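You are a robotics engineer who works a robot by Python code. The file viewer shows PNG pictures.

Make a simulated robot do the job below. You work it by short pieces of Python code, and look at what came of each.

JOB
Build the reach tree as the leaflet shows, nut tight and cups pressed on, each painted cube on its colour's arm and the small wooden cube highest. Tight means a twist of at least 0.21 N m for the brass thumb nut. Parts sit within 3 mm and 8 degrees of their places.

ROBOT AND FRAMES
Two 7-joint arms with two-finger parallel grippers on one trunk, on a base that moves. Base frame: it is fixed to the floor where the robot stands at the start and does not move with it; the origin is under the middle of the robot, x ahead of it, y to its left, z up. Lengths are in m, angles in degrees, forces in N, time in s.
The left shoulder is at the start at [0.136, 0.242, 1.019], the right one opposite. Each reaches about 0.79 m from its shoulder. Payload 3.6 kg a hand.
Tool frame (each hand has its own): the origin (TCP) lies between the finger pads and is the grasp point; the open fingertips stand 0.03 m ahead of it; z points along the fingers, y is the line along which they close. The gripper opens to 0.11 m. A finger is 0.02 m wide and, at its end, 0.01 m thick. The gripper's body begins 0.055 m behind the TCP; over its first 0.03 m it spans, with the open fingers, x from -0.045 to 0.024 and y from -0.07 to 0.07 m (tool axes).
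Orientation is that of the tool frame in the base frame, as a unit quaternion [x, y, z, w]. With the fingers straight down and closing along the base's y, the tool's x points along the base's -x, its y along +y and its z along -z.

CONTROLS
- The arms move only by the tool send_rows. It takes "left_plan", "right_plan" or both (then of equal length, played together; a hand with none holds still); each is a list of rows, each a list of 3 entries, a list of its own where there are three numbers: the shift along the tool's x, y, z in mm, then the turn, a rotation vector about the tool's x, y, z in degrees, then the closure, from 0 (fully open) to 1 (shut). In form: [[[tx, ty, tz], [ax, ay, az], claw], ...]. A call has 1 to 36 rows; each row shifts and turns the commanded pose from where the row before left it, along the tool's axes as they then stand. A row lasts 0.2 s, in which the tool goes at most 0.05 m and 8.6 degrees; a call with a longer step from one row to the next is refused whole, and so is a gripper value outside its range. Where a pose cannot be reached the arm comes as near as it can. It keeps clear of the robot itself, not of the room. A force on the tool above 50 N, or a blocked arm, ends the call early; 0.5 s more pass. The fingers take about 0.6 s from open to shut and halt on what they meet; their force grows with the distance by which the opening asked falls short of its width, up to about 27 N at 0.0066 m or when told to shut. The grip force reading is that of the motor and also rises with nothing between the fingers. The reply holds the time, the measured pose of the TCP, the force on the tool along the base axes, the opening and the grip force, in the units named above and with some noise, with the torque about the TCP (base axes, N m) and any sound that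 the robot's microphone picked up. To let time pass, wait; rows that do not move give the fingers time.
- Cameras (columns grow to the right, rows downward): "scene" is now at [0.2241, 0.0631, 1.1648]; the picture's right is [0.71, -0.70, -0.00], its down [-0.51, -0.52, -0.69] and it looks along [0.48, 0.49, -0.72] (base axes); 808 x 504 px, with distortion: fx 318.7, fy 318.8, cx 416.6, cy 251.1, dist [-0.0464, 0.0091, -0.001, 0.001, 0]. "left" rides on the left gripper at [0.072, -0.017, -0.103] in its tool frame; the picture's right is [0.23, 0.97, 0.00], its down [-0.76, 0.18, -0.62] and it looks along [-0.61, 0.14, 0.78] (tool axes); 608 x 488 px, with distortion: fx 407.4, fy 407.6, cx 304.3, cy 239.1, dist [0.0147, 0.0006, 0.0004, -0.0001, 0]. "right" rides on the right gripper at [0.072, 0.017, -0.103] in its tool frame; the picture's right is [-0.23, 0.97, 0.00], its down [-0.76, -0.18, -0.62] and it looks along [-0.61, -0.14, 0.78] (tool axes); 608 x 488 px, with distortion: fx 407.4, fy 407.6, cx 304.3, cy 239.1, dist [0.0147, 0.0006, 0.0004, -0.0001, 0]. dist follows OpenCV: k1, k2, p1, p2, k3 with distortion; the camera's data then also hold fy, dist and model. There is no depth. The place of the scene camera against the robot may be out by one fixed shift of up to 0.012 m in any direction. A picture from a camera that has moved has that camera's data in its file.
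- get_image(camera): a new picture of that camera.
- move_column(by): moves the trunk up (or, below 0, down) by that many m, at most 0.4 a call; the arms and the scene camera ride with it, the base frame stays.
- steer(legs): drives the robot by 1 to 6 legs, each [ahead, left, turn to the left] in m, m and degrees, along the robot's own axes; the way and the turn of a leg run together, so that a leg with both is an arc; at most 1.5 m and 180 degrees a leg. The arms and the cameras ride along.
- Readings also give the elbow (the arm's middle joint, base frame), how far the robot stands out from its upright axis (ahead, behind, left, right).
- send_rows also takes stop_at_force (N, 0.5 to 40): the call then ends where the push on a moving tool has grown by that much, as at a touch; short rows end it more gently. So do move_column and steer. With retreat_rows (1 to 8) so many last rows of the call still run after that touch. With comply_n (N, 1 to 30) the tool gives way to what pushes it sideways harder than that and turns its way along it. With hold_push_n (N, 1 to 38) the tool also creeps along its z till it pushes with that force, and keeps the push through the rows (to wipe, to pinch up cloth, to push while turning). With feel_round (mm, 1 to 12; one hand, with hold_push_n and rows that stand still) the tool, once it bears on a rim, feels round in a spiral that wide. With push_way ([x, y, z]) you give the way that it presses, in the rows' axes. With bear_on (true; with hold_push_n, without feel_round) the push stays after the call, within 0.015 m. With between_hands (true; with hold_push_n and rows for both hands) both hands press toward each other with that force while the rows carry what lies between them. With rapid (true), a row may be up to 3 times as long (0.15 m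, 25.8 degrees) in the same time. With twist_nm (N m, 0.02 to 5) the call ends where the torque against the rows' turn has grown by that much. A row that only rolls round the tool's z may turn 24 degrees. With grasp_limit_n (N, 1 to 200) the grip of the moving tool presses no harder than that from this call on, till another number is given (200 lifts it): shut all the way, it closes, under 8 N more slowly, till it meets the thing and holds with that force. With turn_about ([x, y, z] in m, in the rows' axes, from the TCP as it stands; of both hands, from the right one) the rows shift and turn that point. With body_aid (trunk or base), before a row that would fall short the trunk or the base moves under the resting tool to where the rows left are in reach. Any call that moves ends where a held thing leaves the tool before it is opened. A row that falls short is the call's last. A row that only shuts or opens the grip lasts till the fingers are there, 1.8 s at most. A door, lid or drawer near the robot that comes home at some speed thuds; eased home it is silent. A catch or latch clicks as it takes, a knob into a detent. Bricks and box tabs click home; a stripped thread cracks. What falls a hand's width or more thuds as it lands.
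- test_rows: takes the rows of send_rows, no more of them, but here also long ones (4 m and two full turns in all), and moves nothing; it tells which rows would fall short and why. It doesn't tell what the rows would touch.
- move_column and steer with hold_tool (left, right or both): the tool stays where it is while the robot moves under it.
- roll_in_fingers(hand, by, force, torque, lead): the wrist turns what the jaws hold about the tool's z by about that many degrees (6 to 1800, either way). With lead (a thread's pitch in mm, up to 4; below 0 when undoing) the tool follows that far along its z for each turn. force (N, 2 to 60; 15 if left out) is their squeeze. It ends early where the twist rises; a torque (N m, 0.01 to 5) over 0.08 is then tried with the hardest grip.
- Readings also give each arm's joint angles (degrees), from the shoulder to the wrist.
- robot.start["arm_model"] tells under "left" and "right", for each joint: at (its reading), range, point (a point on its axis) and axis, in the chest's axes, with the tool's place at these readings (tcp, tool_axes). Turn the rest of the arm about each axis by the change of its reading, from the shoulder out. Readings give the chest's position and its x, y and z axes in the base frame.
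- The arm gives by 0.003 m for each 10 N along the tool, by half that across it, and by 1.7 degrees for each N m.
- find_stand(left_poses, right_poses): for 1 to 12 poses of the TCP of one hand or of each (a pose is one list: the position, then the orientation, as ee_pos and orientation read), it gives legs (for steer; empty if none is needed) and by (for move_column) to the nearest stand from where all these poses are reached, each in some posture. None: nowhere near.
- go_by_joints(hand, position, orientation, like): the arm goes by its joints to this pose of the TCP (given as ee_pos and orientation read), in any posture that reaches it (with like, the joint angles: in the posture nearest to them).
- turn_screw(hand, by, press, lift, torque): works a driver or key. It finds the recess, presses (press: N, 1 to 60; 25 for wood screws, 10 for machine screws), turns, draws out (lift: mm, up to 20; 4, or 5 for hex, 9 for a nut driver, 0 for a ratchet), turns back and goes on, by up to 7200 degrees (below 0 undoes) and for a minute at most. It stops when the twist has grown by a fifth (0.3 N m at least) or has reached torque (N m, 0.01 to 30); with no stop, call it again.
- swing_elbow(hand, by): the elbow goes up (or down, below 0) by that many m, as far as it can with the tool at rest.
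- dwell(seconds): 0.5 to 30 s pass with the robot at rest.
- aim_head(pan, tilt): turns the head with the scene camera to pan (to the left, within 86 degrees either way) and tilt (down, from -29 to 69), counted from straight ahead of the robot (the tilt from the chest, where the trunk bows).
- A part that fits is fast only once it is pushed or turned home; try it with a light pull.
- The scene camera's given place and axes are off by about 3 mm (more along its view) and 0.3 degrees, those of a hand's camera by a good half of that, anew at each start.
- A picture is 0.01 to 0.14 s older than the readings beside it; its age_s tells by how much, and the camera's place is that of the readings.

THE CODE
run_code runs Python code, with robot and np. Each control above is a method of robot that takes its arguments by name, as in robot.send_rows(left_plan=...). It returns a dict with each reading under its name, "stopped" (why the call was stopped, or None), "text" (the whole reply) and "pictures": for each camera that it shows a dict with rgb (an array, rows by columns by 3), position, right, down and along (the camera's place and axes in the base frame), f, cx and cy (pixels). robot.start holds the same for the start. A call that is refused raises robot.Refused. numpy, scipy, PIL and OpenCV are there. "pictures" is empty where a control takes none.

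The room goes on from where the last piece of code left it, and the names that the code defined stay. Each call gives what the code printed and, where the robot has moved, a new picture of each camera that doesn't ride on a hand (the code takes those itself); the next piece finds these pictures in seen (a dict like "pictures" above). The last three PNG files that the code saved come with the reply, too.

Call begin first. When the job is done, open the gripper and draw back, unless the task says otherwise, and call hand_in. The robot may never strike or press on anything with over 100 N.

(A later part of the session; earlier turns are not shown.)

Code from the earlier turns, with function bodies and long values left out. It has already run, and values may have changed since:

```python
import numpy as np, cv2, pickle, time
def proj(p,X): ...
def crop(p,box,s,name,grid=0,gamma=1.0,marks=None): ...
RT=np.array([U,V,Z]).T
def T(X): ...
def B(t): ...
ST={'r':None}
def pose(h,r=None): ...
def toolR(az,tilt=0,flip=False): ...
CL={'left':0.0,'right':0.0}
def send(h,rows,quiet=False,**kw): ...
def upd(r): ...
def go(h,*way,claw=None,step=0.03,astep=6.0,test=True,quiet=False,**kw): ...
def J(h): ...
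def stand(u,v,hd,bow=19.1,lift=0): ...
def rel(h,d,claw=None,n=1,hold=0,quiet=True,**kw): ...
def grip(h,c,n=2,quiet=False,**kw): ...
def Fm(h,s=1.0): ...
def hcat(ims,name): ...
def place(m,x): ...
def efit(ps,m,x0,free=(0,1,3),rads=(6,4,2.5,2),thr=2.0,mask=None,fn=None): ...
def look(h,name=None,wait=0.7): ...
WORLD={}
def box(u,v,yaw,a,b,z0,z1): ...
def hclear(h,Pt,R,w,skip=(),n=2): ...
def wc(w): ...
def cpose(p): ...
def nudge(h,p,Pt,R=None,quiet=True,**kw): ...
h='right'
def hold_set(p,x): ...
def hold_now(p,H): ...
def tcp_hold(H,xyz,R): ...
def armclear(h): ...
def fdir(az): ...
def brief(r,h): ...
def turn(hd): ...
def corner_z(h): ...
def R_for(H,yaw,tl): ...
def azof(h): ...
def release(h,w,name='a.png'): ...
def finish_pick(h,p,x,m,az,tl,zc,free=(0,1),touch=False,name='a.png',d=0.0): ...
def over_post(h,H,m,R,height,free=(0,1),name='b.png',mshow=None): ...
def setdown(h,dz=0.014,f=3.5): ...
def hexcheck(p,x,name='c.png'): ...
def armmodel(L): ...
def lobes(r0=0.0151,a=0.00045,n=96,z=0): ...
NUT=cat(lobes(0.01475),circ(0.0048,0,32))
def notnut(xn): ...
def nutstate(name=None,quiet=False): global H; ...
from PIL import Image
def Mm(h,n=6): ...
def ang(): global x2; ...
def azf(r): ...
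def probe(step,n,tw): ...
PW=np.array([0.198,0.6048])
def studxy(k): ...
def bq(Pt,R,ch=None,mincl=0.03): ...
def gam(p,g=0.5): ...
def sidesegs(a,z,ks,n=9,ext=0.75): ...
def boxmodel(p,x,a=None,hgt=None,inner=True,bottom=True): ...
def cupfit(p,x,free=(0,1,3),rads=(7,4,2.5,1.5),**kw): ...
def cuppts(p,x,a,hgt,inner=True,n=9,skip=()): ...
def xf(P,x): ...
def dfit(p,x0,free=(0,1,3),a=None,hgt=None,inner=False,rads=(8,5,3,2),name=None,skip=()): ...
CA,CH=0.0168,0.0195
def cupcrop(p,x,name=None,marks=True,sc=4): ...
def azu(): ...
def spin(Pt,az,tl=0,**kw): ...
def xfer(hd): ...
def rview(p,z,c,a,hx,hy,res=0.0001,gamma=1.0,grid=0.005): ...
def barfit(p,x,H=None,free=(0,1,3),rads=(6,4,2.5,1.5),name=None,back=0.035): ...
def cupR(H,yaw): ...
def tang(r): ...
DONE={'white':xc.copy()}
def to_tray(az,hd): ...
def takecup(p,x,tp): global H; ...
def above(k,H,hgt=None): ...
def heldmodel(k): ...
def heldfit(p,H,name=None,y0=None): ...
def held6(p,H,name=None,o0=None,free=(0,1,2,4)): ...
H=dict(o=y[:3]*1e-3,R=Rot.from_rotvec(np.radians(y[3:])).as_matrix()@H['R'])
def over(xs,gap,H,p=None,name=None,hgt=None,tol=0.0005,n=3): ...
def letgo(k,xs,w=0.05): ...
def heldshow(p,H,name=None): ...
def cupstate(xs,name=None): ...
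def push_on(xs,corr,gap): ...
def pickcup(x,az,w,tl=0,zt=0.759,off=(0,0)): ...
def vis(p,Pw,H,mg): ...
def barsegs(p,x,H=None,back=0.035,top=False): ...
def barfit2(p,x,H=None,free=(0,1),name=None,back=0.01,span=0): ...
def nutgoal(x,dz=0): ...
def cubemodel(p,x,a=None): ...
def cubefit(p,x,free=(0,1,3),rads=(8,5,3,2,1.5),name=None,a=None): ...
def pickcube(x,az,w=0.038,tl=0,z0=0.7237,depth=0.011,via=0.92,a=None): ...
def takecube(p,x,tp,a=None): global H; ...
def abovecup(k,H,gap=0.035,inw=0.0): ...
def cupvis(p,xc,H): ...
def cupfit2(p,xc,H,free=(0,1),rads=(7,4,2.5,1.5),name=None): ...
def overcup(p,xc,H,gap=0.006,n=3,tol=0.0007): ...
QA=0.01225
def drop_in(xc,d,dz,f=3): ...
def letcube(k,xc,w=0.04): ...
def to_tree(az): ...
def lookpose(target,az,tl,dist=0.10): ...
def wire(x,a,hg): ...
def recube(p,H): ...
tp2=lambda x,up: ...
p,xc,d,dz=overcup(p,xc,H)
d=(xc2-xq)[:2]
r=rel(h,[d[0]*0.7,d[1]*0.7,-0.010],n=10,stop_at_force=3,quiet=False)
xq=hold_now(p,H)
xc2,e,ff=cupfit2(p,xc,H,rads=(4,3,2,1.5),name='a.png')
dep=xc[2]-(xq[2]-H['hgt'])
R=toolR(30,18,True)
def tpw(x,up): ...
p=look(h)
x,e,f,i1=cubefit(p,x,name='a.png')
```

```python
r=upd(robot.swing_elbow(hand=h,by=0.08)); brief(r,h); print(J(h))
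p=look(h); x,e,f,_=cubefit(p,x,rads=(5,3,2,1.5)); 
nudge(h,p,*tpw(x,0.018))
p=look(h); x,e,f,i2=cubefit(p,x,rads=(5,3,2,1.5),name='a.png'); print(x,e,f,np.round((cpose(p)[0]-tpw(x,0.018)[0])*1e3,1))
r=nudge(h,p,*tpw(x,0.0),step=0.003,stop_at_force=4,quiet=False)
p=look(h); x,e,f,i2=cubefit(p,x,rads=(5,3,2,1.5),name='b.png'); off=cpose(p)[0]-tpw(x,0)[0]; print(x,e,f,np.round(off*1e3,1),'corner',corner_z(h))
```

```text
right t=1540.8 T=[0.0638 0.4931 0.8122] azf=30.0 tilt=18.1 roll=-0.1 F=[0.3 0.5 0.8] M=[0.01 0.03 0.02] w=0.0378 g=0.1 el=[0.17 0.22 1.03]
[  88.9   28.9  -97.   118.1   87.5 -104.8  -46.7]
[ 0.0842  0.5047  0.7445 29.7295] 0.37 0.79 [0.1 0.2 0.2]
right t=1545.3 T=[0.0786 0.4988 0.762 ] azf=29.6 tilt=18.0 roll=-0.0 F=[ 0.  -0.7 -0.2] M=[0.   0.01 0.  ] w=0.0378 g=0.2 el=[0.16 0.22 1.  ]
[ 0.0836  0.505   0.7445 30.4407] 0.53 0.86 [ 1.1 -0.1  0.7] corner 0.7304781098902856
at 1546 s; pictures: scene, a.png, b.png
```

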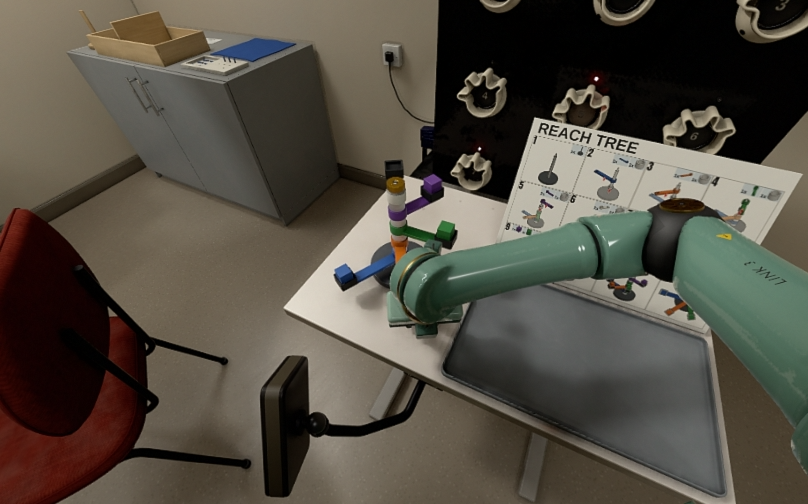

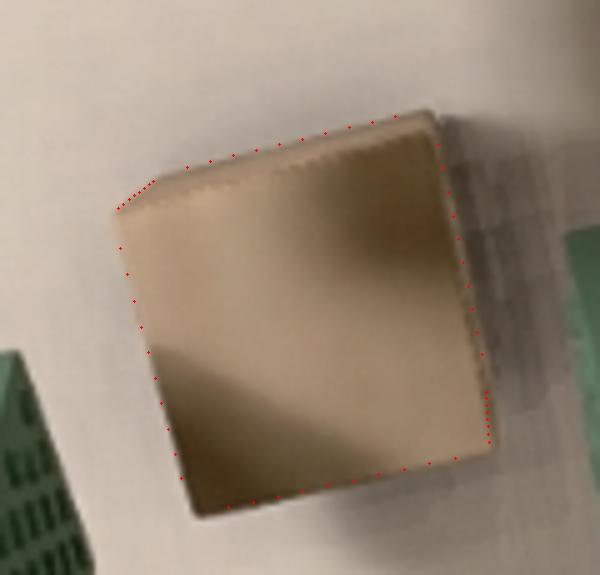

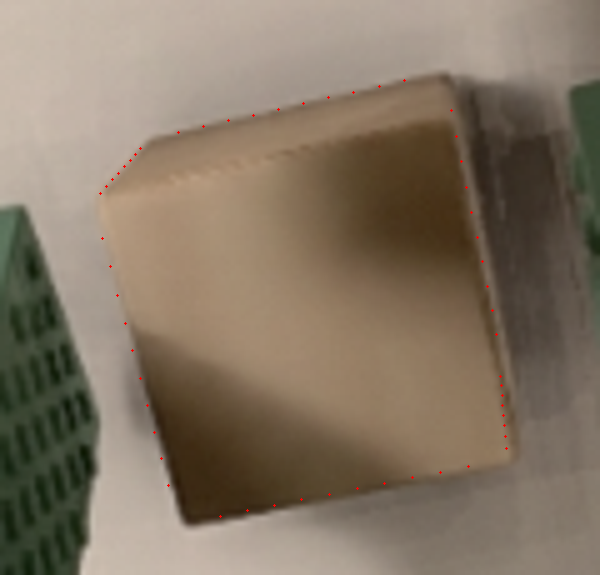

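```python
grip(h,1.0,n=3)
pg=look(h); P,R=cpose(pg); Rt=RT.T@R; x[:2]-=((x[:3]-P)@Rt[:,1]-0.0002)*Rt[:2,1]; x[3]=azf(None)
x,e,f,i1=cubefit(pg,x,free=(0,1),rads=(4,3,2,1.5),name=''); H=hold_set(pg,x); H['hgt']=2*QA; H['a']=QA; print(x,e,f,H['o'])
rel(h,[0,0,0.008],n=2)
go(h,tpw(x,0.05),tpw(x,0.10),tpw(x,0.17)); WORLD.pop('cw',None)
p=look(h); x0=hold_now(p,H); x1,e,f,i2=cubefit(p,x0,free=(0,1),rads=(4,3,2,1.5),name=''); print(np.round((x1-x0)*1e3,2),e,f); hcat([i1,i2],'c.png')
H['o']=hold_set(p,x1)['o']
R=cupR(H,31.1)
go(h,([0.07,0.48,1.0],R),([0.12,0.47,1.03],R)); print(J(h),armclear(h))
turn(45.7)
xc=DONE['white'].copy(); R=cupR(H,xc[3]); Pt=tcp_hold(H,[*(xc[:2]-0.012*fdir(31)[:2]),xc[2]+0.03+H['hgt']],R); print(Pt,hclear(h,Pt,R,0.025))
go(h,([Pt[0],Pt[1],1.03],R),(Pt,R)); print(J(h),armclear(h))
p=look(h); recube(p,H); crop(gam(p,0.7),(200,20,420,240),4,'b.png',marks=proj(p,B(np.vstack([xf(cuppts(p,xc,CA,CH,False)[0],xc),place(cubemodel(p,hold_now(p,H),H['a']),hold_now(p,H))[0]]))))
```

```text
right t=1547.0 T=[0.0773 0.499  0.7614] azf=29.6 tilt=17.9 roll=-0.1 F=[-0.3 -0.1  0. ] M=[ 0.03  0.03 -0.02] w=0.0242 g=27.1 el=[0.16 0.22 1.  ]
[ 0.0836  0.5042  0.7445 29.6   ] 0.51 0.46 [ 0.0006 -0.0002  0.0198]
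right t=1550.5 T=[0.052  0.4837 0.932 ] azf=29.6 tilt=17.9 roll=-0.1 F=[ 0.1 -0.2  0.1] M=[-0.02 -0.    0.02] w=0.0242 g=26.8 el=[0.18 0.22 1.12]
[-0.09  0.04  0.    0.  ] 0.48 0.48
right t=1552.8 T=[0.1174 0.4707 1.0299] azf=31.3 tilt=17.8 roll=0.2 F=[ 0.8  0.2 -0.5] M=[-0.   -0.03 -0.01] w=0.0242 g=26.9 el=[0.18 0.18 1.17]
[ 117.2   37.6  -85.9  116.8  127.1 -117.   -55.5] 0.186
drive (array([-0.3548,  0.2807]), 46.3) None [0.549, 0.324, 0.694, 0.471] []
[0.2387 0.629  1.0076] [(41.6, 'fing', 'cupwhite'), (54.1, 'fing', 'post')]
right t=1556.9 T=[0.2395 0.6275 1.0074] azf=31.0 tilt=18.0 roll=0.2 F=[-1.1  0.7  0.6] M=[ 0.02 -0.01  0.01] w=0.0242 g=27.2 el=[0.17 0.31 1.13]
[ 106.9   26.4  -80.5   73.   111.7 -113.9  -82.7] 0.163
 recube [0.17 0.05] 0.74 0.46
at 1558 s; pictures: scene, c.png, b.png
```

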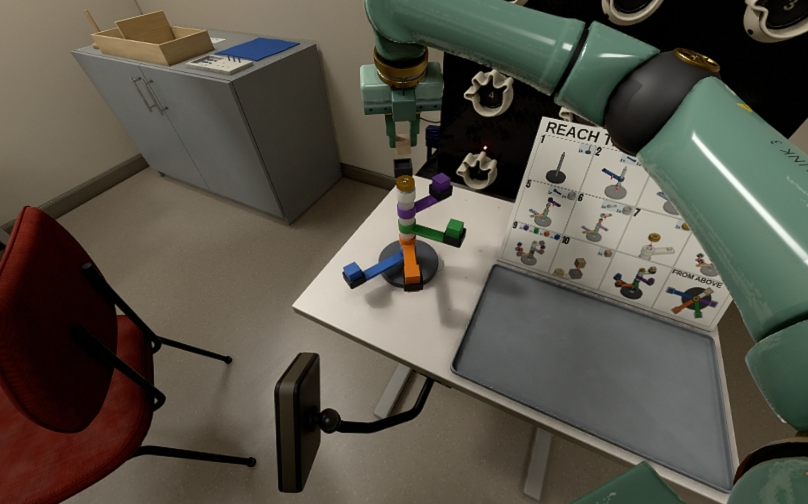

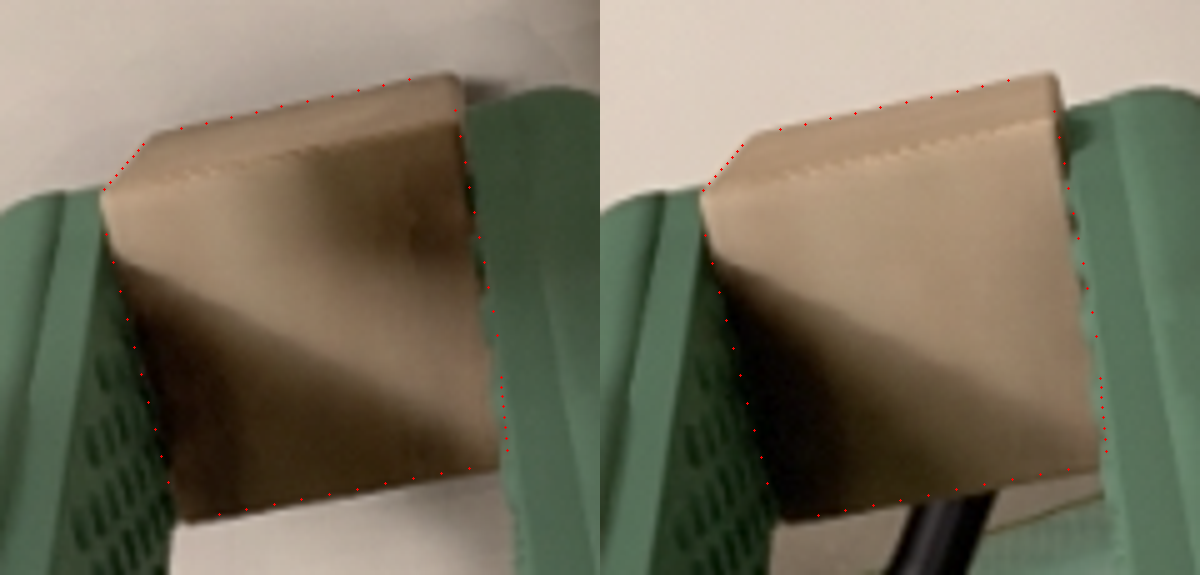

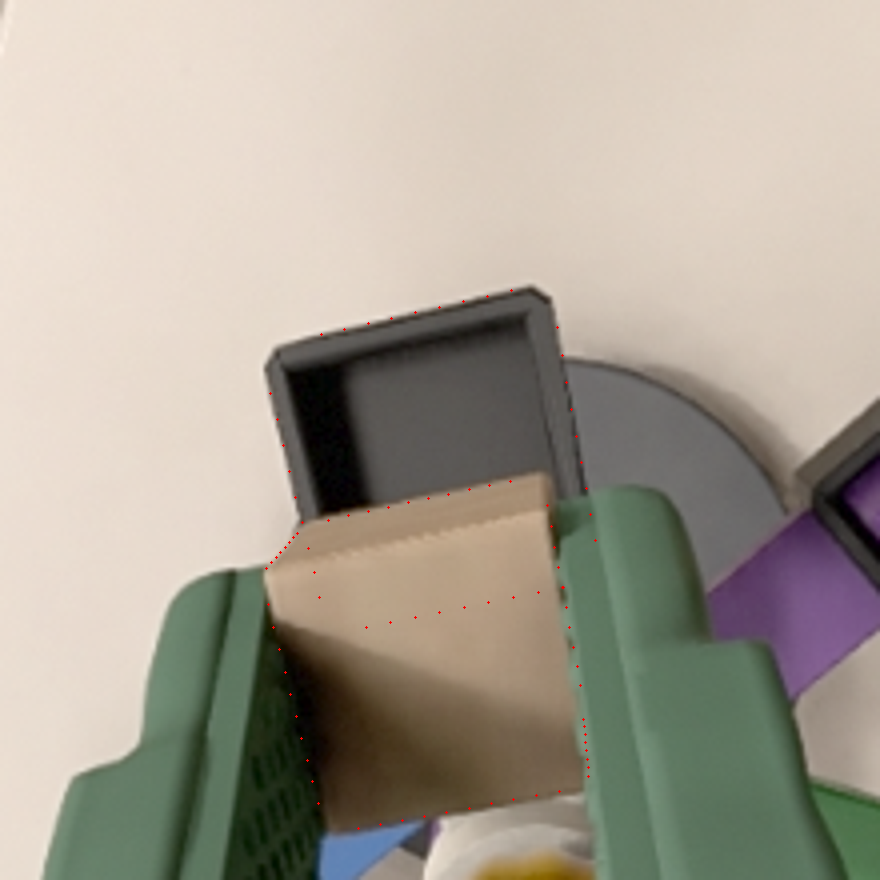

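```python
p,xc,d,dz=overcup(p,xc,H,gap=0.005)
```

```text
gap 4.1 cup [ 0.2543  0.6391  0.9345 31.1038] 0.23 0.94 err [ 0.07 -1.83] yaw 0.1
 gap 5.4 cup [ 0.2541  0.6378  0.9345 31.1038] 0.18 0.94 err [-0.09 -0.35] yaw 0.1
at 1561 s; pictures: scene, b.png
```

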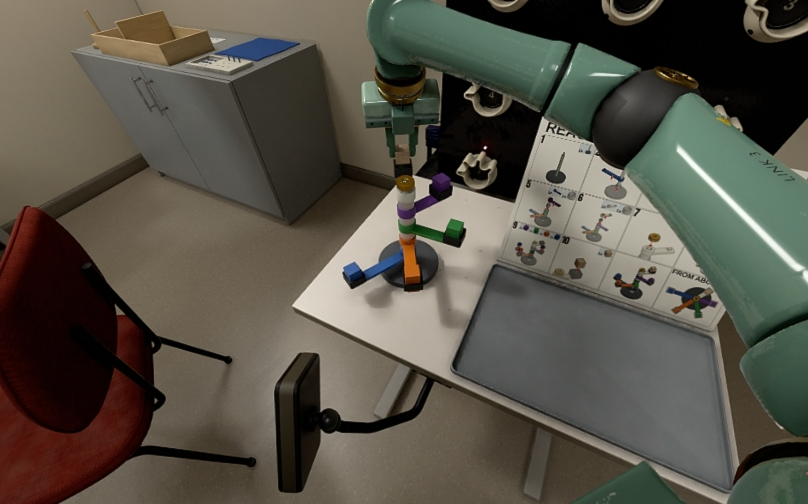

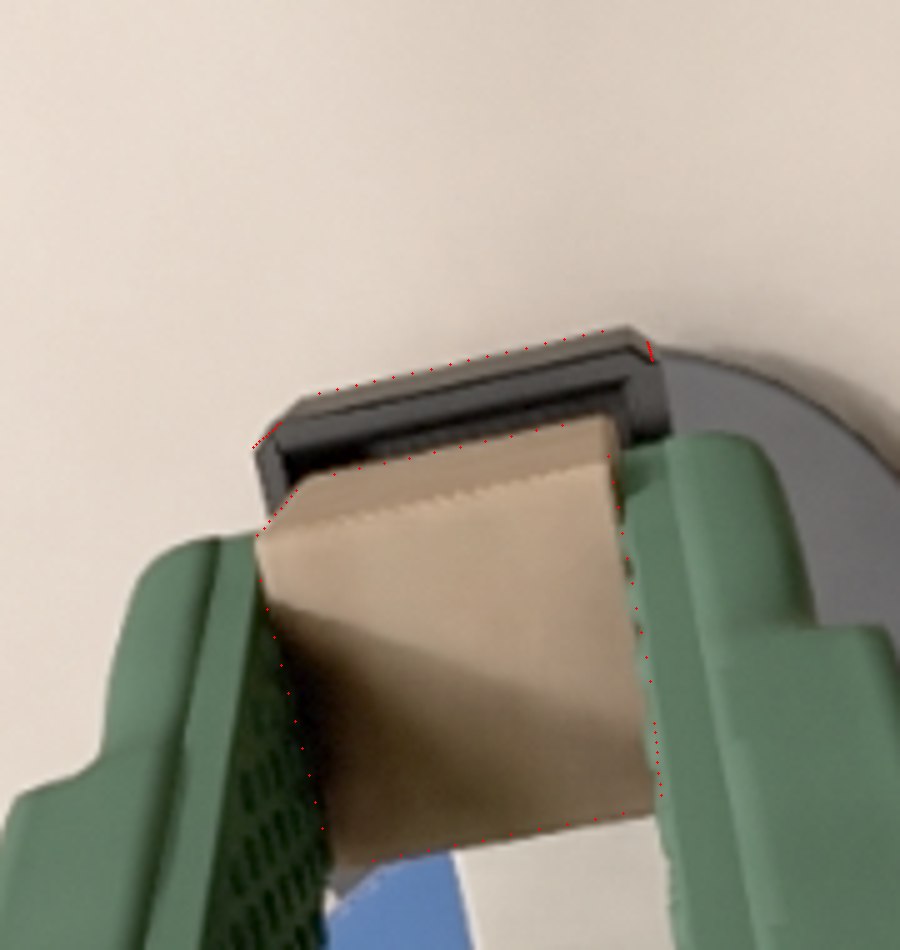

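```python
p,dep,r=drop_in(xc,d,dz)
if dep>0.0055 and 'pop' not in r['text']:
    p=letcube('white',xc); WORLD['qwhite']=[box(xc[0],xc[1],xc[3],0.0125,0.0125,xc[2],xc[2]+0.018)]
```

```text
right t=1564.4 T=[0.248  0.6342 0.97  ] azf=31.0 tilt=17.8 roll=0.2 F=[ 0.3 -0.3  0.1] M=[ 0.04 -0.01  0.  ] w=0.0242 g=27.4 el=[0.17 0.32 1.11] | stopped in row 14 (right hand): the force on the tool changed by as much as was asked
 depth 7.3 F [0.2 0.  0.9] err [-0.32  0.84] 0.15 0.83
right t=1566.1 T=[0.2488 0.6351 0.9675] azf=31.0 tilt=17.8 roll=0.2 F=[0.  0.1 0.1] M=[0.   0.   0.04] w=0.0399 g=0.1 el=[0.17 0.32 1.1 ]
 cube [ 0.2547  0.6377  0.9505 31.1474] 0.48 0.75 cup [ 0.2546  0.6384  0.9345 31.0151] 0.31 0.83 off [ 0.2 -0.7]
right t=1568.1 T=[0.2487 0.6352 1.0191] azf=31.0 tilt=17.8 roll=0.2 F=[-0.5 -0.9  0.2] M=[-0.01  0.    0.01] w=0.0399 g=0.2 el=[0.17 0.32 1.13]
at 1569 s; pictures: scene, a.png, b.png
```

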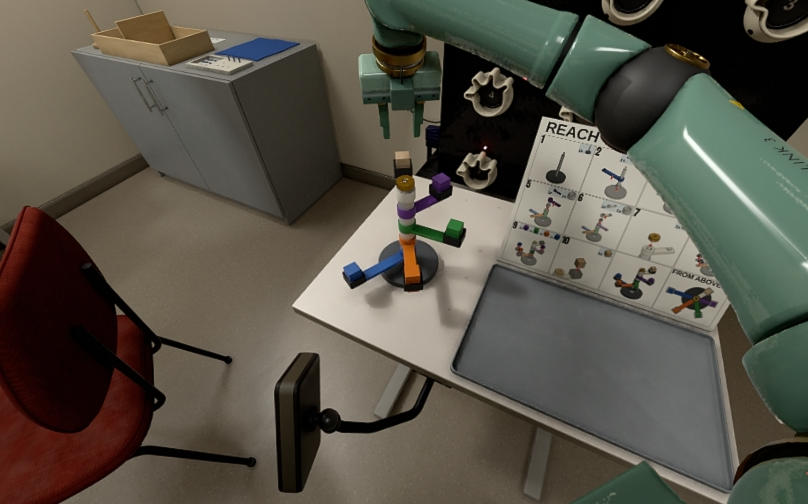

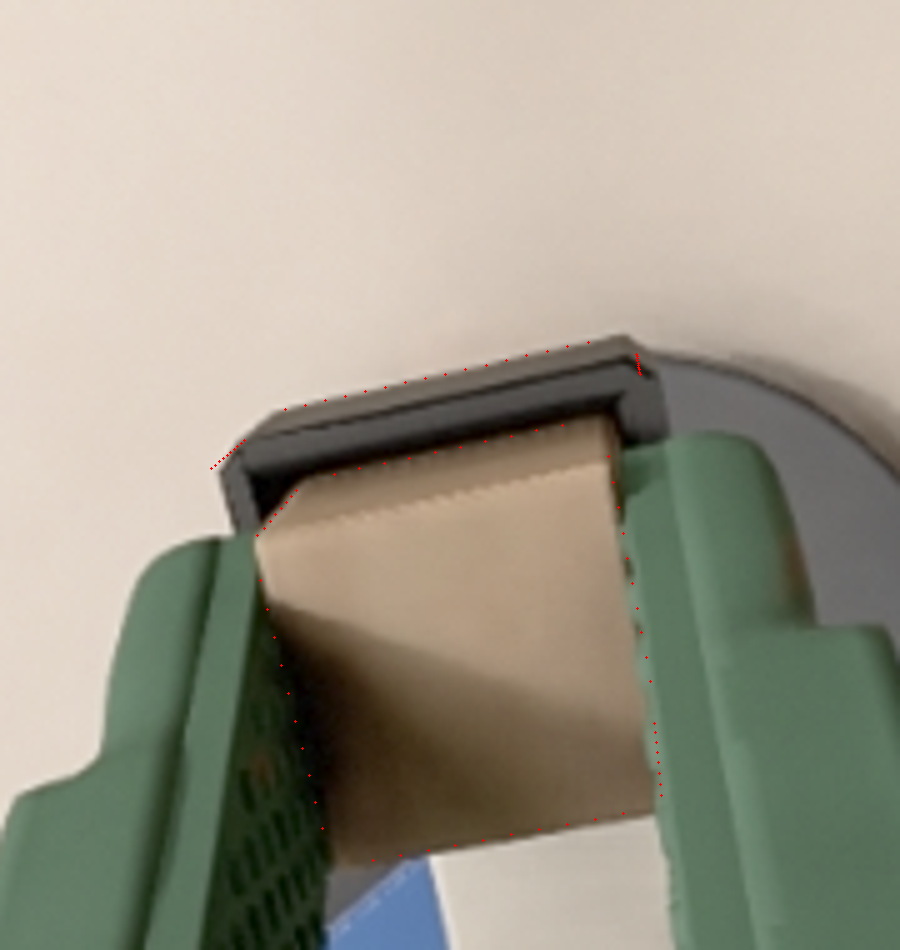

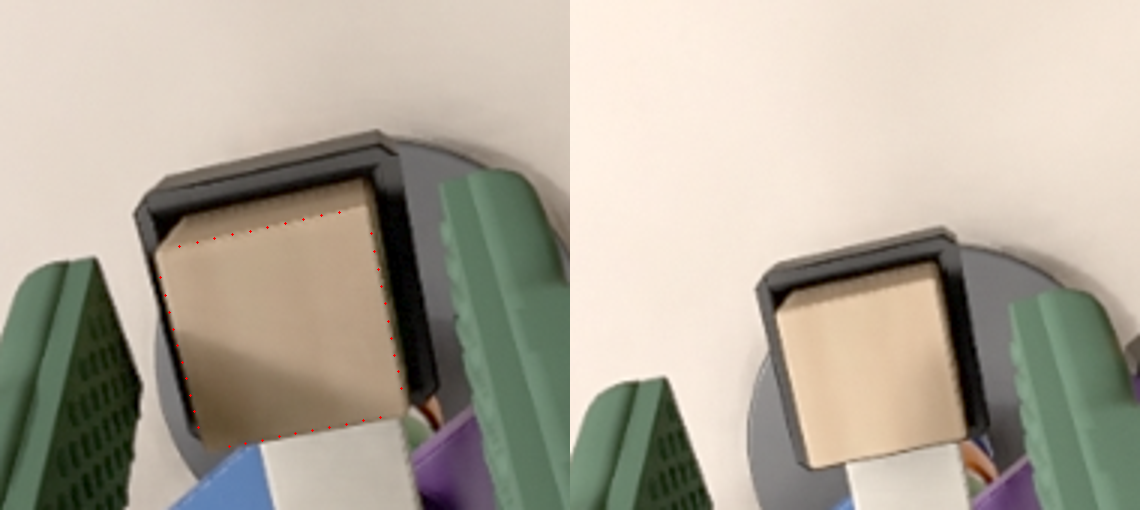

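```python
POST0=np.array([0.3675,0.614])
def hubpose(c,tl,z=0.917,az=31.1):
    R=toolR(az,tl,True); return np.r_[c,z]-(RT.T@R)[:,2]*0.018,R
for tl in (20,25,30,35):
    print(tl)
    for c in (PW,POST0):
        Pt,R=hubpose(c,tl); print('  ',np.round(Pt,3),bq(Pt,R,mincl=0.05))
    Pt,R=hubpose(PW,tl); print('  ',hclear(h,Pt,R,0.055,skip=('post','stack'),n=4))
print(ST['r']['text'])
```

```text
20
   [0.193 0.602 0.934] ([106, 33, -93, 92, 104, -100, -74], 52)
   [0.362 0.611 0.934] ([107, 24, -100, 46, 111, -84, -118], 44)
   [(10.3, 'fing', 'twhite'), (17.2, 'fing', 'tpurple'), (27.9, 'fing', 'cuppurple'), (28.3, 'fing', 'qpurple')]
25
   [0.191 0.601 0.933] ([106, 34, -94, 96, 98, -99, -70], 48)
   [0.361 0.61  0.933] ([103, 29, -90, 55, 98, -85, -111], 52)
   [(10.3, 'fing', 'twhite'), (16.8, 'fing', 'tpurple'), (28.0, 'fing', 'qpurple'), (28.2, 'fing', 'cuppurple')]
30
   [0.19  0.6   0.933] ([110, 34, -101, 100, 92, -94, -66], 44)
   [0.36  0.609 0.933] ([103, 32, -91, 63, 91, -81, -107], 55)
   [(10.3, 'fing', 'twhite'), (16.4, 'fing', 'tpurple'), (27.7, 'fing', 'qpurple'), (28.6, 'fing', 'cuppurple')]
35
   [0.189 0.599 0.932] ([109, 35, -102, 104, 86, -94, -62], 40)
   [0.359 0.609 0.932] ([99, 34, -86, 69, 81, -81, -103], 57)
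   [(10.3, 'fing', 'twhite'), (16.2, 'fing', 'tpurple'), (27.5, 'fing', 'qpurple'), (29.2, 'fing', 'cuppurple')]
t: 1568.8
left_ee_pos: [-0.4833, 0.5293, 1.1723]
left_orientation: [0.53, 0.843, 0.048, -0.075]
left_wrist_force: [0.6, 0.1, 0.6]
left_mean force: [0.03, 0.12, 0.08]
left_ft_torque: [0.0, -0.03, 0.03]
left_gripper_width: 0.055
left_finger_force: 0.1
left_joint angles: [150.0, 9.7, 73.9, 94.3, 19.7, 105.3, -99.9]
left_elbow: [-0.1829, 0.4876, 1.3334]
right_ee_pos: [0.4215, 0.6752, 1.0187]
right_orientation: [0.872, 0.464, 0.137, -0.071]
right_wrist_force: [-0.1, 0.7, 0.2]
right_mean force: [0.11, -0.24, -0.05]
right_ft_torque: [0.0, 0.01, 0.0]
right_gripper_width: 0.0399
right_finger_force: 0.0
right_joint angles: [107.4, 24.2, -79.0, 67.6, 111.6, -115.0, -85.6]
right_elbow: [0.4769, 0.359, 1.1326]
trunk travel left (down, up): [-0.223, 0.54]
robot x, y, heading: [0.0237, 0.1005, 71.3]
stands out: [0.731, 0.324, 0.695, 0.416]
chest position: [0.0501, 0.1759, 1.1103]
chest axes: [[0.3189, 0.9206, -0.2252], [-0.9449, 0.3273, -0.0001], [0.0736, 0.2128, 0.9743]]
head pan, tilt: [-20.8, 48.0]
at 1569 s; pictures: none, as the robot has not moved
```

```python
Pt,R=hubpose(PW,25); zt=(RT.T@R)[:,2]
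go(h,([0.17,0.588,1.03],R),(Pt-0.06*zt,R),claw=wc(0.055)); print(J(h),armclear(h))
p=look(h); xn,e,f=efit(p,NUT,[*PW,0.9435,-164.6],(0,1,3),rads=(6,4,2)); print('nut',xn,e,f)
Pt,R=hubpose(xn[:2],25); nudge(h,p,Pt-0.025*zt,R)
p=look(h); xn,e,f=efit(p,NUT,xn,(0,1,3),rads=(6,4,2)); print('nut',xn,e,f)
Pt,R=hubpose(xn[:2],25); r=nudge(h,p,Pt,R,step=0.003,stop_at_force=4,quiet=False)
p=look(h); xn,e,f=efit(p,NUT,xn,(0,1,3),rads=(6,4,2)); print('nut',xn,e,f,hold_set(p,xn)['o'],np.round((cpose(p)[0]-hubpose(xn[:2],25)[0])*1e3,1))
Image.fromarray(p['rgb']).save('a.png')
```

```text
right t=1570.3 T=[0.1683 0.5863 0.9871] azf=31.2 tilt=25.0 roll=0.0 F=[ 0.3 -0.5 -0.1] M=[ 0.04 -0.02 -0.01] w=0.055 g=0.1 el=[0.19 0.27 1.12]
[ 106.1   34.8  -84.4  102.5  106.8 -113.8  -61.9] 0.145
nut [   0.1982    0.605     0.9435 -164.7091] 0.9080349677883333 0.5859375
nut [   0.1978    0.6048    0.9435 -164.4819] 0.9546400960468683 0.6875
right t=1575.2 T=[0.1933 0.6011 0.9319] azf=31.2 tilt=25.0 roll=0.0 F=[-0.4 -0.3 -0.4] M=[-0.    0.02  0.  ] w=0.055 g=0.1 el=[0.19 0.28 1.08]
nut [   0.1984    0.6053    0.9435 -164.663 ] 0.8706326536315414 0.734375 [ 0.0099  0.0001 -0.0077] [ 1.5  1.1 -1. ]
at 1576 s; pictures: scene, a.png
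```

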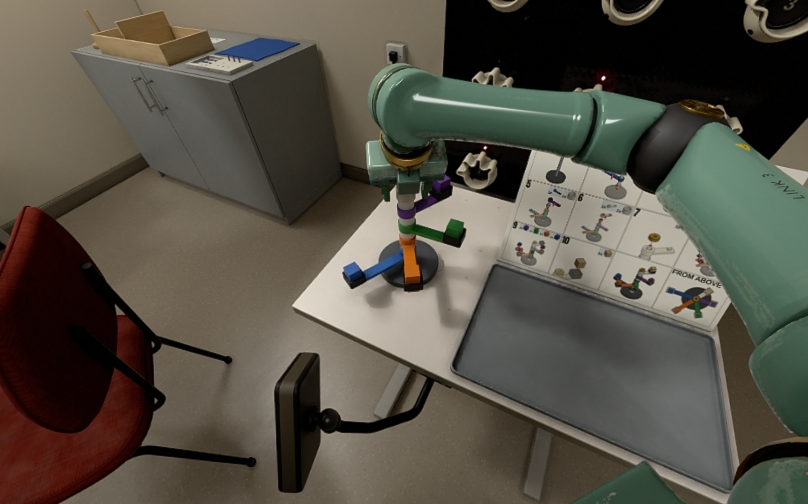

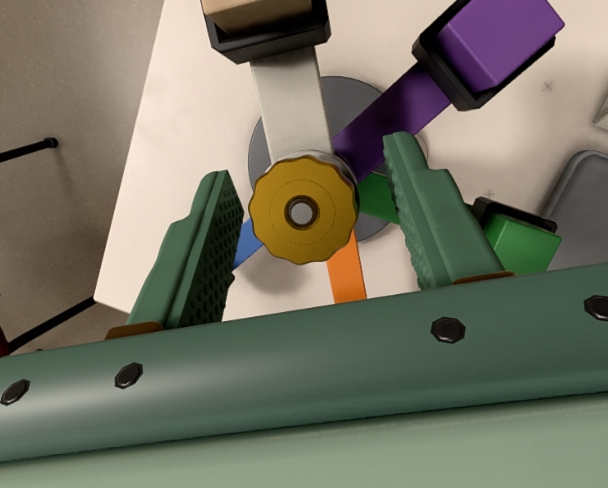

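```python
grip(h,wc(0.038),n=2); grip(h,1.0,n=4)
def treestate(name=None):
    global xn
    F=Fm(h,0.6); r=ST['r']; p=look(h,wait=0); x0=hold_now(p,HT) if HT else xn
    xn,e,f=efit(p,NUT,x0,(0,1,3),rads=(6,4,2)); 
    print('F',np.round(F,1),'M',np.round(np.array(r[h+'_ft_torque'])@RT,2),'tcp',T(pose(h)[0]),'w',r[h+'_gripper_width'],'nut',xn,np.round((xn-x0)*[1e3,1e3,1e3,1],2),round(e,2),round(f,2))
    if name: Image.fromarray(p['rgb']).save(name)
    return p,F
HT=None; p,F=treestate(); HT=hold_set(p,xn); z0=T(pose(h)[0])[2]
for i in range(7):
    r=rel(h,[0,0,0.004],n=3,quiet=True); ex=[l for l in r['text'].split('\n') if 'heard' in l or 'stopped' in l]
    p,F=treestate('a.png'); print(ex)
    if ex or T(pose(h)[0])[2]-z0>0.008: break
```

```text
right t=1576.7 T=[0.1933 0.6014 0.9314] azf=30.7 tilt=24.9 roll=-0.1 F=[-0.1  0.  -0.1] M=[ 0.02  0.   -0.02] w=0.038 g=0.0 el=[0.19 0.28 1.08]
right t=1577.9 T=[0.1937 0.6017 0.9317] azf=30.7 tilt=24.9 roll=-0.1 F=[-1.1 -0.3 -0.2] M=[-0.01  0.    0.05] w=0.0329 g=26.7 el=[0.19 0.28 1.09]
F [-2.2 -0.1 -0.2] M [0.02 0.02 0.  ] tcp [0.1937 0.6017 0.9317] w 0.0329 nut [   0.1987    0.6051    0.9435 -164.9997] [ 0.35 -0.2   0.   -0.34] 0.67 0.72
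F [-1.6  2.8 -8.4] M [ 0.07 -0.04  0.03] tcp [0.1937 0.6016 0.9317] w 0.0329 nut [   0.1991    0.6043    0.9443 -164.8585] [-0.03 -0.01  0.    0.04] 0.7 0.72
[]
F [ -0.9   0.4 -20.6] M [-0.03  0.11 -0.03] tcp [0.1965 0.6005 0.9335] w 0.0329 nut [   0.2014    0.6044    0.9449 -165.0517] [-0.03 -0.01  0.   -0.02] 0.72 0.7
[]
F [  0.3   0.2 -24.2] M [-0.    0.04 -0.02] tcp [0.1962 0.6013 0.9372] w 0.0329 nut [   0.201     0.6047    0.949  -164.9492] [-0.03 -0.01  0.    0.07] 0.66 0.71
[]
F [ -0.2   0.2 -24.2] M [0.   0.08 0.  ] tcp [0.1918 0.6001 0.948 ] w 0.0329 nut [   0.1976    0.6037    0.9603 -164.9545] [-0.03 -0.02  0.    0.08] 0.75 0.71
[]
at 1586 s; pictures: scene, a.png
```

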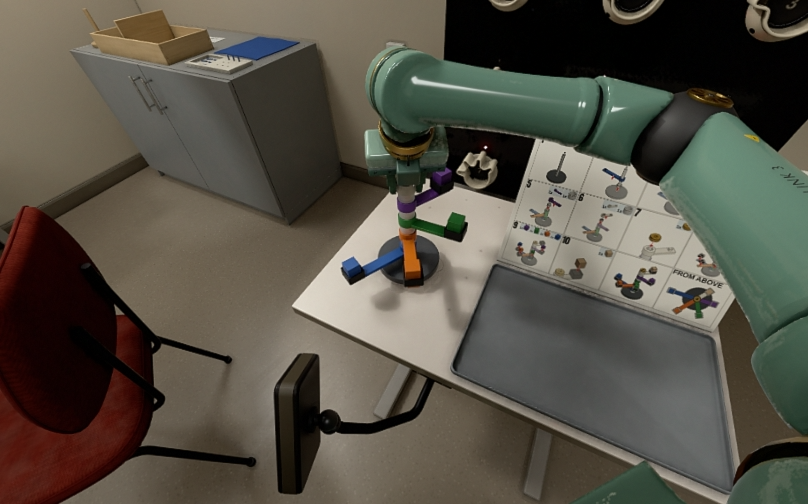

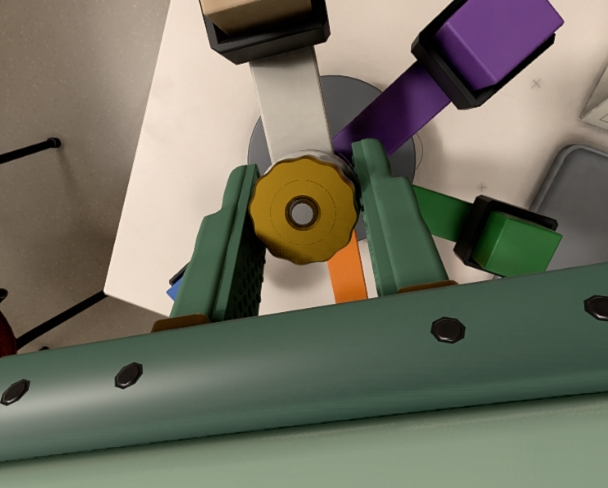

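```python
P,R=pose(h); D=np.r_[POST0-xn[:2],0.0]; print(D)
s=0.5-0.5*np.cos(np.linspace(0,np.pi,35)); rows=[[(R.T@(RT@(D*ds))*1000).tolist(),[0,0,0],1.0] for ds in np.diff(s)]
print(robot.test_rows(right_plan=rows)['text'])
r=send(h,rows+[[[0,0,0],[0,0,0],1.0]]*2)
p,F=treestate('a.png'); print(J(h),armclear(h))
```

```text
[0.1699 0.0103 0.    ]
every row is in reach
right t=1593.6 T=[0.3629 0.6122 0.9511] azf=30.8 tilt=25.0 roll=0.0 F=[  0.    0.2 -24.2] M=[-0.01  0.02 -0.03] w=0.0329 g=26.7 el=[0.18 0.31 1.09]
F [ -0.1  -0.3 -24.5] M [-0.07  0.08 -0.02] tcp [0.3627 0.6114 0.9487] w 0.0329 nut [   0.3674    0.615     0.9617 -164.5164] [0.14 0.12 0.   0.36] 0.8 0.7
[  98.1   28.   -74.7   55.5   91.1  -95.  -109.8] 0.104
at 1594 s; pictures: scene, a.png
```

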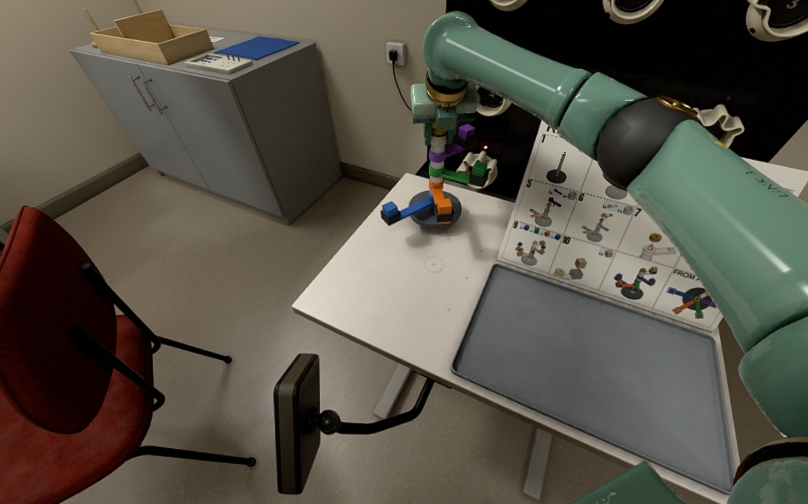

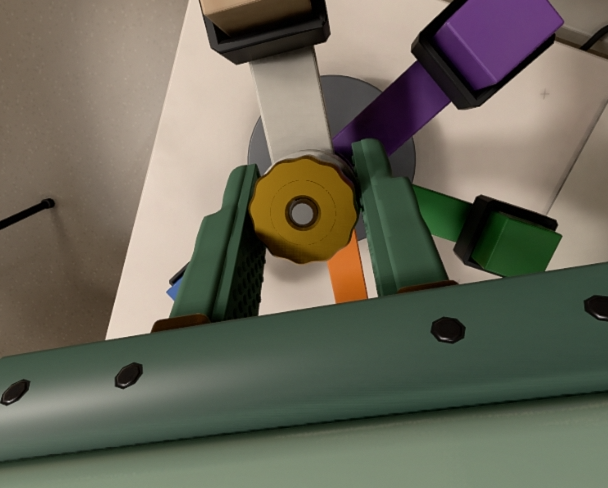

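```python
r=rel(h,[0,0,-0.022],n=22,stop_at_force=8,quiet=False)
p,F=treestate()
for i in range(10):
    if F[2]>-2.5: break
    r=rel(h,[0,0,-min(0.003,max(0.001,-F[2]*0.0002))],n=3,quiet=True); ex=[l for l in r['text'].split('\n') if 'heard' in l or 'stopped' in l]
    p,F=treestate('a.png'); print(ex)
```

```text
right t=1598.8 T=[0.3619 0.6113 0.9315] azf=30.8 tilt=25.0 roll=0.0 F=[  0.8   1.  -17.3] M=[-0.02  0.14  0.05] w=0.0329 g=27.3 el=[0.18 0.31 1.08]
F [  1.5   1.6 -15.3] M [-0.11  0.09 -0.01] tcp [0.3615 0.6115 0.9316] w 0.0329 nut [   0.3667    0.6151    0.9446 -164.5471] [0.13 0.09 0.   0.29] 0.96 0.72
F [ 2.8  1.8 -9.4] M [-0.09  0.06 -0.02] tcp [0.3615 0.6115 0.9316] w 0.0329 nut [   0.3668    0.6151    0.9446 -164.4663] [0.19 0.12 0.   0.36] 0.95 0.73
[]
F [ 3.4  3.4 -3.9] M [-0.1   0.12 -0.03] tcp [0.3613 0.6112 0.9316] w 0.0329 nut [   0.3675    0.6143    0.9446 -164.6336] [0.24 0.18 0.   0.27] 0.89 0.77
[]
F [ 3.8  3.7 -2.9] M [-0.12  0.1   0.  ] tcp [0.3612 0.612  0.9313] w 0.0329 nut [   0.3672    0.6147    0.9445 -164.6223] [0.29 0.22 0.   0.31] 0.92 0.74
[]
F [ 4.2  1.5 -1.4] M [-0.1   0.14 -0.01] tcp [0.3615 0.6123 0.9312] w 0.0329 nut [   0.3677    0.615     0.9443 -164.6083] [0.34 0.21 0.   0.35] 0.94 0.73
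[]
at 1605 s; pictures: scene, a.png
```

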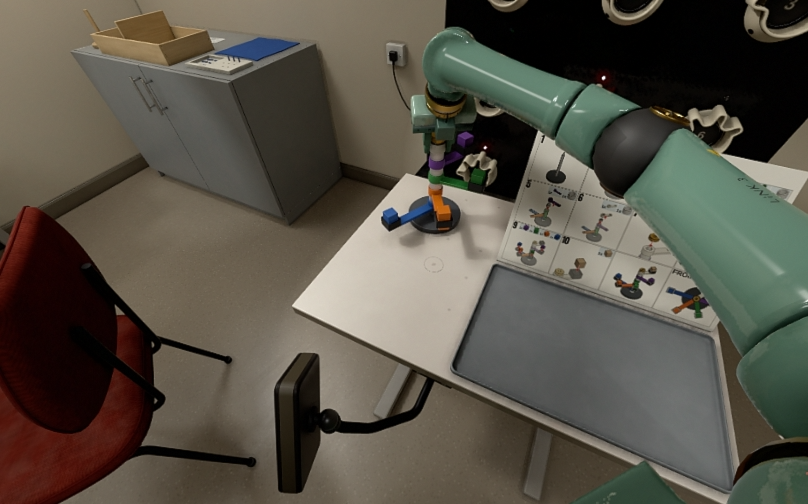

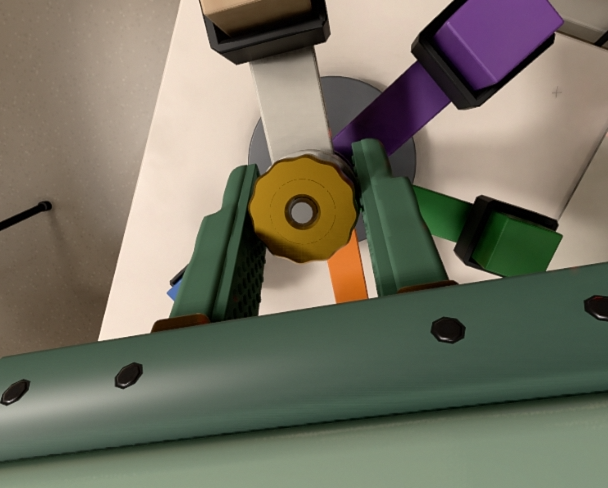

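```python
rel(h,[0.001,0.0004,0],hold=2); p,F=treestate()
r=send(h,[[[0,0,0],[0,0,0],c] for c in (wc(0.030),wc(0.034),wc(0.04),wc(0.05),wc(0.058),wc(0.058))])
HT=None; p,F=treestate('a.png')
r=send(h,[[[0,0,-8],[0,0,0],CL[h]]]*9,stop_at_force=5)
p=look(h); Image.fromarray(p['rgb']).save('b.png'); xn,e,f=efit(p,NUT,xn,(0,1,3),rads=(6,4,2)); print(xn,e,f)
```

```text
F [ 2.1 -0.1  0.4] M [-0.09  0.09  0.  ] tcp [0.3629 0.6115 0.932 ] w 0.0329 nut [   0.3684    0.6147    0.9447 -164.5912] [0.36 0.18 0.   0.39] 0.92 0.75
right t=1610.8 T=[0.3621 0.6112 0.932 ] azf=30.9 tilt=25.2 roll=0.3 F=[ 0.2  0.1 -2.3] M=[-0.02  0.02  0.04] w=0.0583 g=0.0 el=[0.18 0.31 1.08]
F [-0.  -0.1  0.2] M [-0.01 -0.    0.  ] tcp [0.362  0.6113 0.9319] w 0.0583 nut [   0.369     0.6155    0.9447 -164.4256] [0.66 0.86 0.   0.17] 0.86 0.71
right t=1614.8 T=[0.3404 0.5958 0.9867] azf=30.8 tilt=25.2 roll=-0.1 F=[ 0.3 -0.1 -0.2] M=[0.03 0.01 0.  ] w=0.0583 g=0.1 el=[0.18 0.28 1.1 ]
[   0.3686    0.6153    0.9447 -163.9301] 0.8323988906097209 0.7890625
at 1615 s; pictures: scene, a.png, b.png
```

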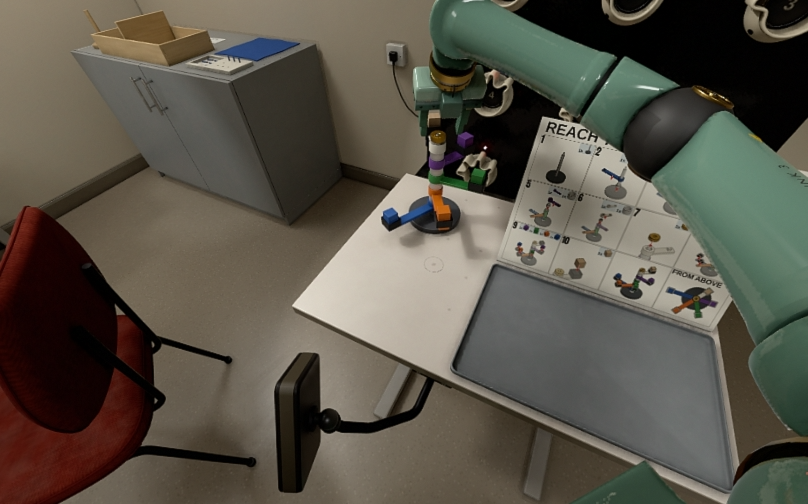

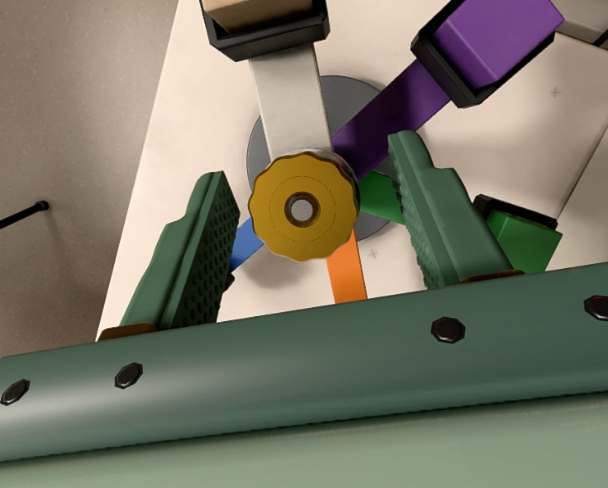

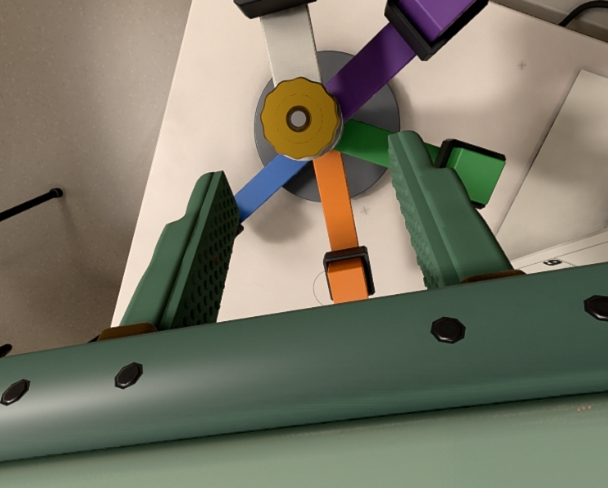

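```python
go(h,([0.28,0.56,1.05],None),([0.16,0.52,1.04],toolR(30,0,True)),claw=wc(0.11))
spin([0.14,0.51,1.03],-160,0)
Pt,R=lookpose([0.368,0.615,0.80],-155,-42,0.22); print(Pt,bq(Pt,R))
go(h,([0.18,0.53,1.0],toolR(-157,-25,True)),(Pt,R)); print(J(h),armclear(h))
pf=look(h); Image.fromarray(pf['rgb'][:340][::-1,::-1]).resize((1216,680),Image.BICUBIC).save('a.png')
```

```text
right t=1617.7 T=[0.1573 0.5206 1.0412] azf=30.2 tilt=0.3 roll=0.0 F=[ 0.6 -0.8  0.2] M=[ 0.04  0.   -0.02] w=0.1097 g=0.0 el=[0.19 0.24 1.17]
right t=1624.6 T=[0.142  0.5093 1.0302] azf=-159.8 tilt=0.4 roll=0.2 F=[ 0.4  0.1 -0.5] M=[0.03 0.01 0.04] w=0.1097 g=0.1 el=[0.16 0.22 1.26]
[0.2346 0.5528 0.9635] ([118, 43, -109, 110, 83, -94, 123], 34)
right t=1626.9 T=[0.235  0.5521 0.9637] azf=-155.1 tilt=-42.0 roll=-0.3 F=[-0.  -0.1  0.4] M=[0.   0.01 0.  ] w=0.1097 g=0.0 el=[0.18 0.24 1.21]
[ 132.3   37.5 -125.9  110.9   84.4  -81.9  125. ] 0.205
at 1628 s; pictures: scene, a.png
```

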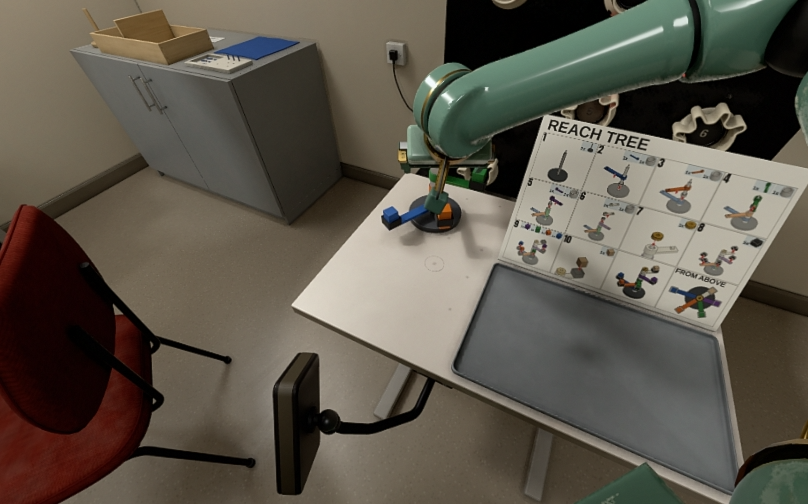

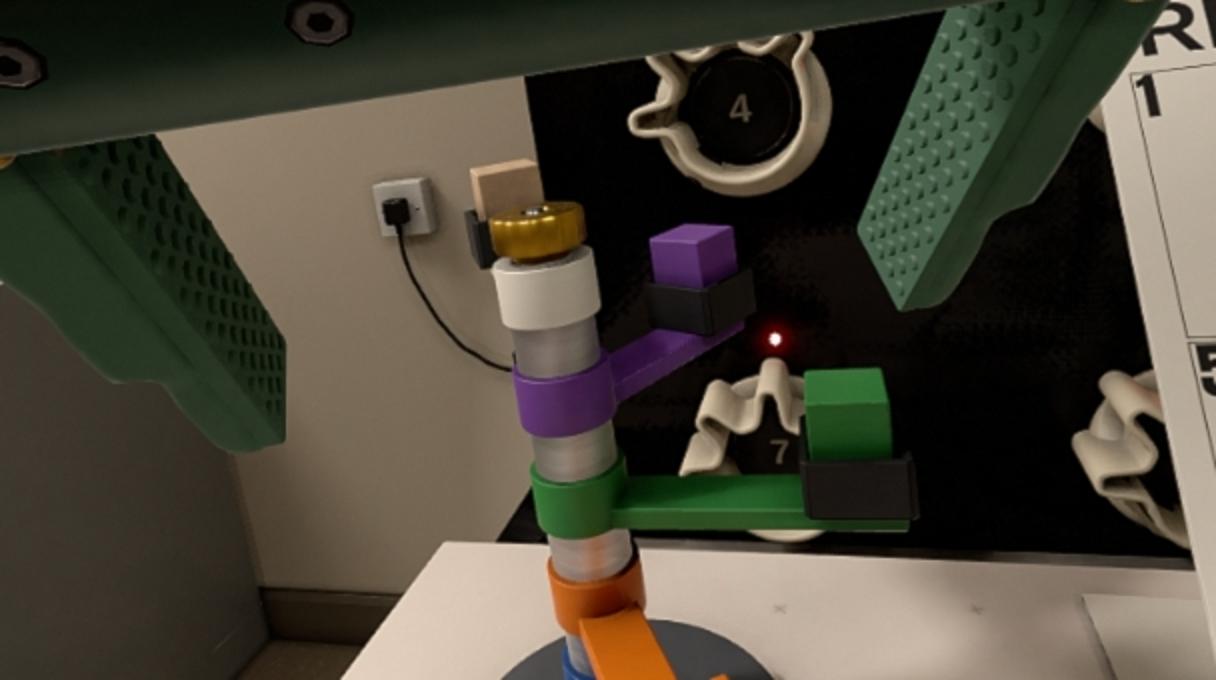

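```python
Pt,R=lookpose([0.33,0.615,0.745],-160,-35,0.22); print(Pt,bq(Pt,R))
go(h,(Pt,R)); print(J(h),armclear(h))
pf2=look(h); Image.fromarray(gam(pf2,0.8)['rgb'][:300][::-1,::-1]).resize((1216,600),Image.BICUBIC).save('a.png')
Pt,R=lookpose([0.40,0.635,0.925],-115,-35,0.17); print(Pt,bq(Pt,R,mincl=0.06))
for k in list(WORLD):
    if k not in ('rim','leaf'): WORLD.pop(k)
print(hclear(h,Pt,R,0.11))
```

```text
[0.2114 0.5718 0.9252] ([114, 36, -107, 105, 90, -97, 129], 39)
right t=1628.4 T=[0.2103 0.5719 0.9261] azf=-160.1 tilt=-35.2 roll=-0.2 F=[-0.3 -0.4 -0.1] M=[-0.01  0.02 -0.01] w=0.1097 g=0.0 el=[0.17 0.28 1.2 ]
[ 127.5   30.4 -125.2  105.1   91.5  -82.3  129.5] 0.204
[0.3588 0.5466 1.0643] ([96, 45, -53, 75, 103, -101, 36], 61)
[(83.2, 'fing', 'leaf'), (84.4, 'body', 'leaf')]
at 1629 s; pictures: scene, a.png
```

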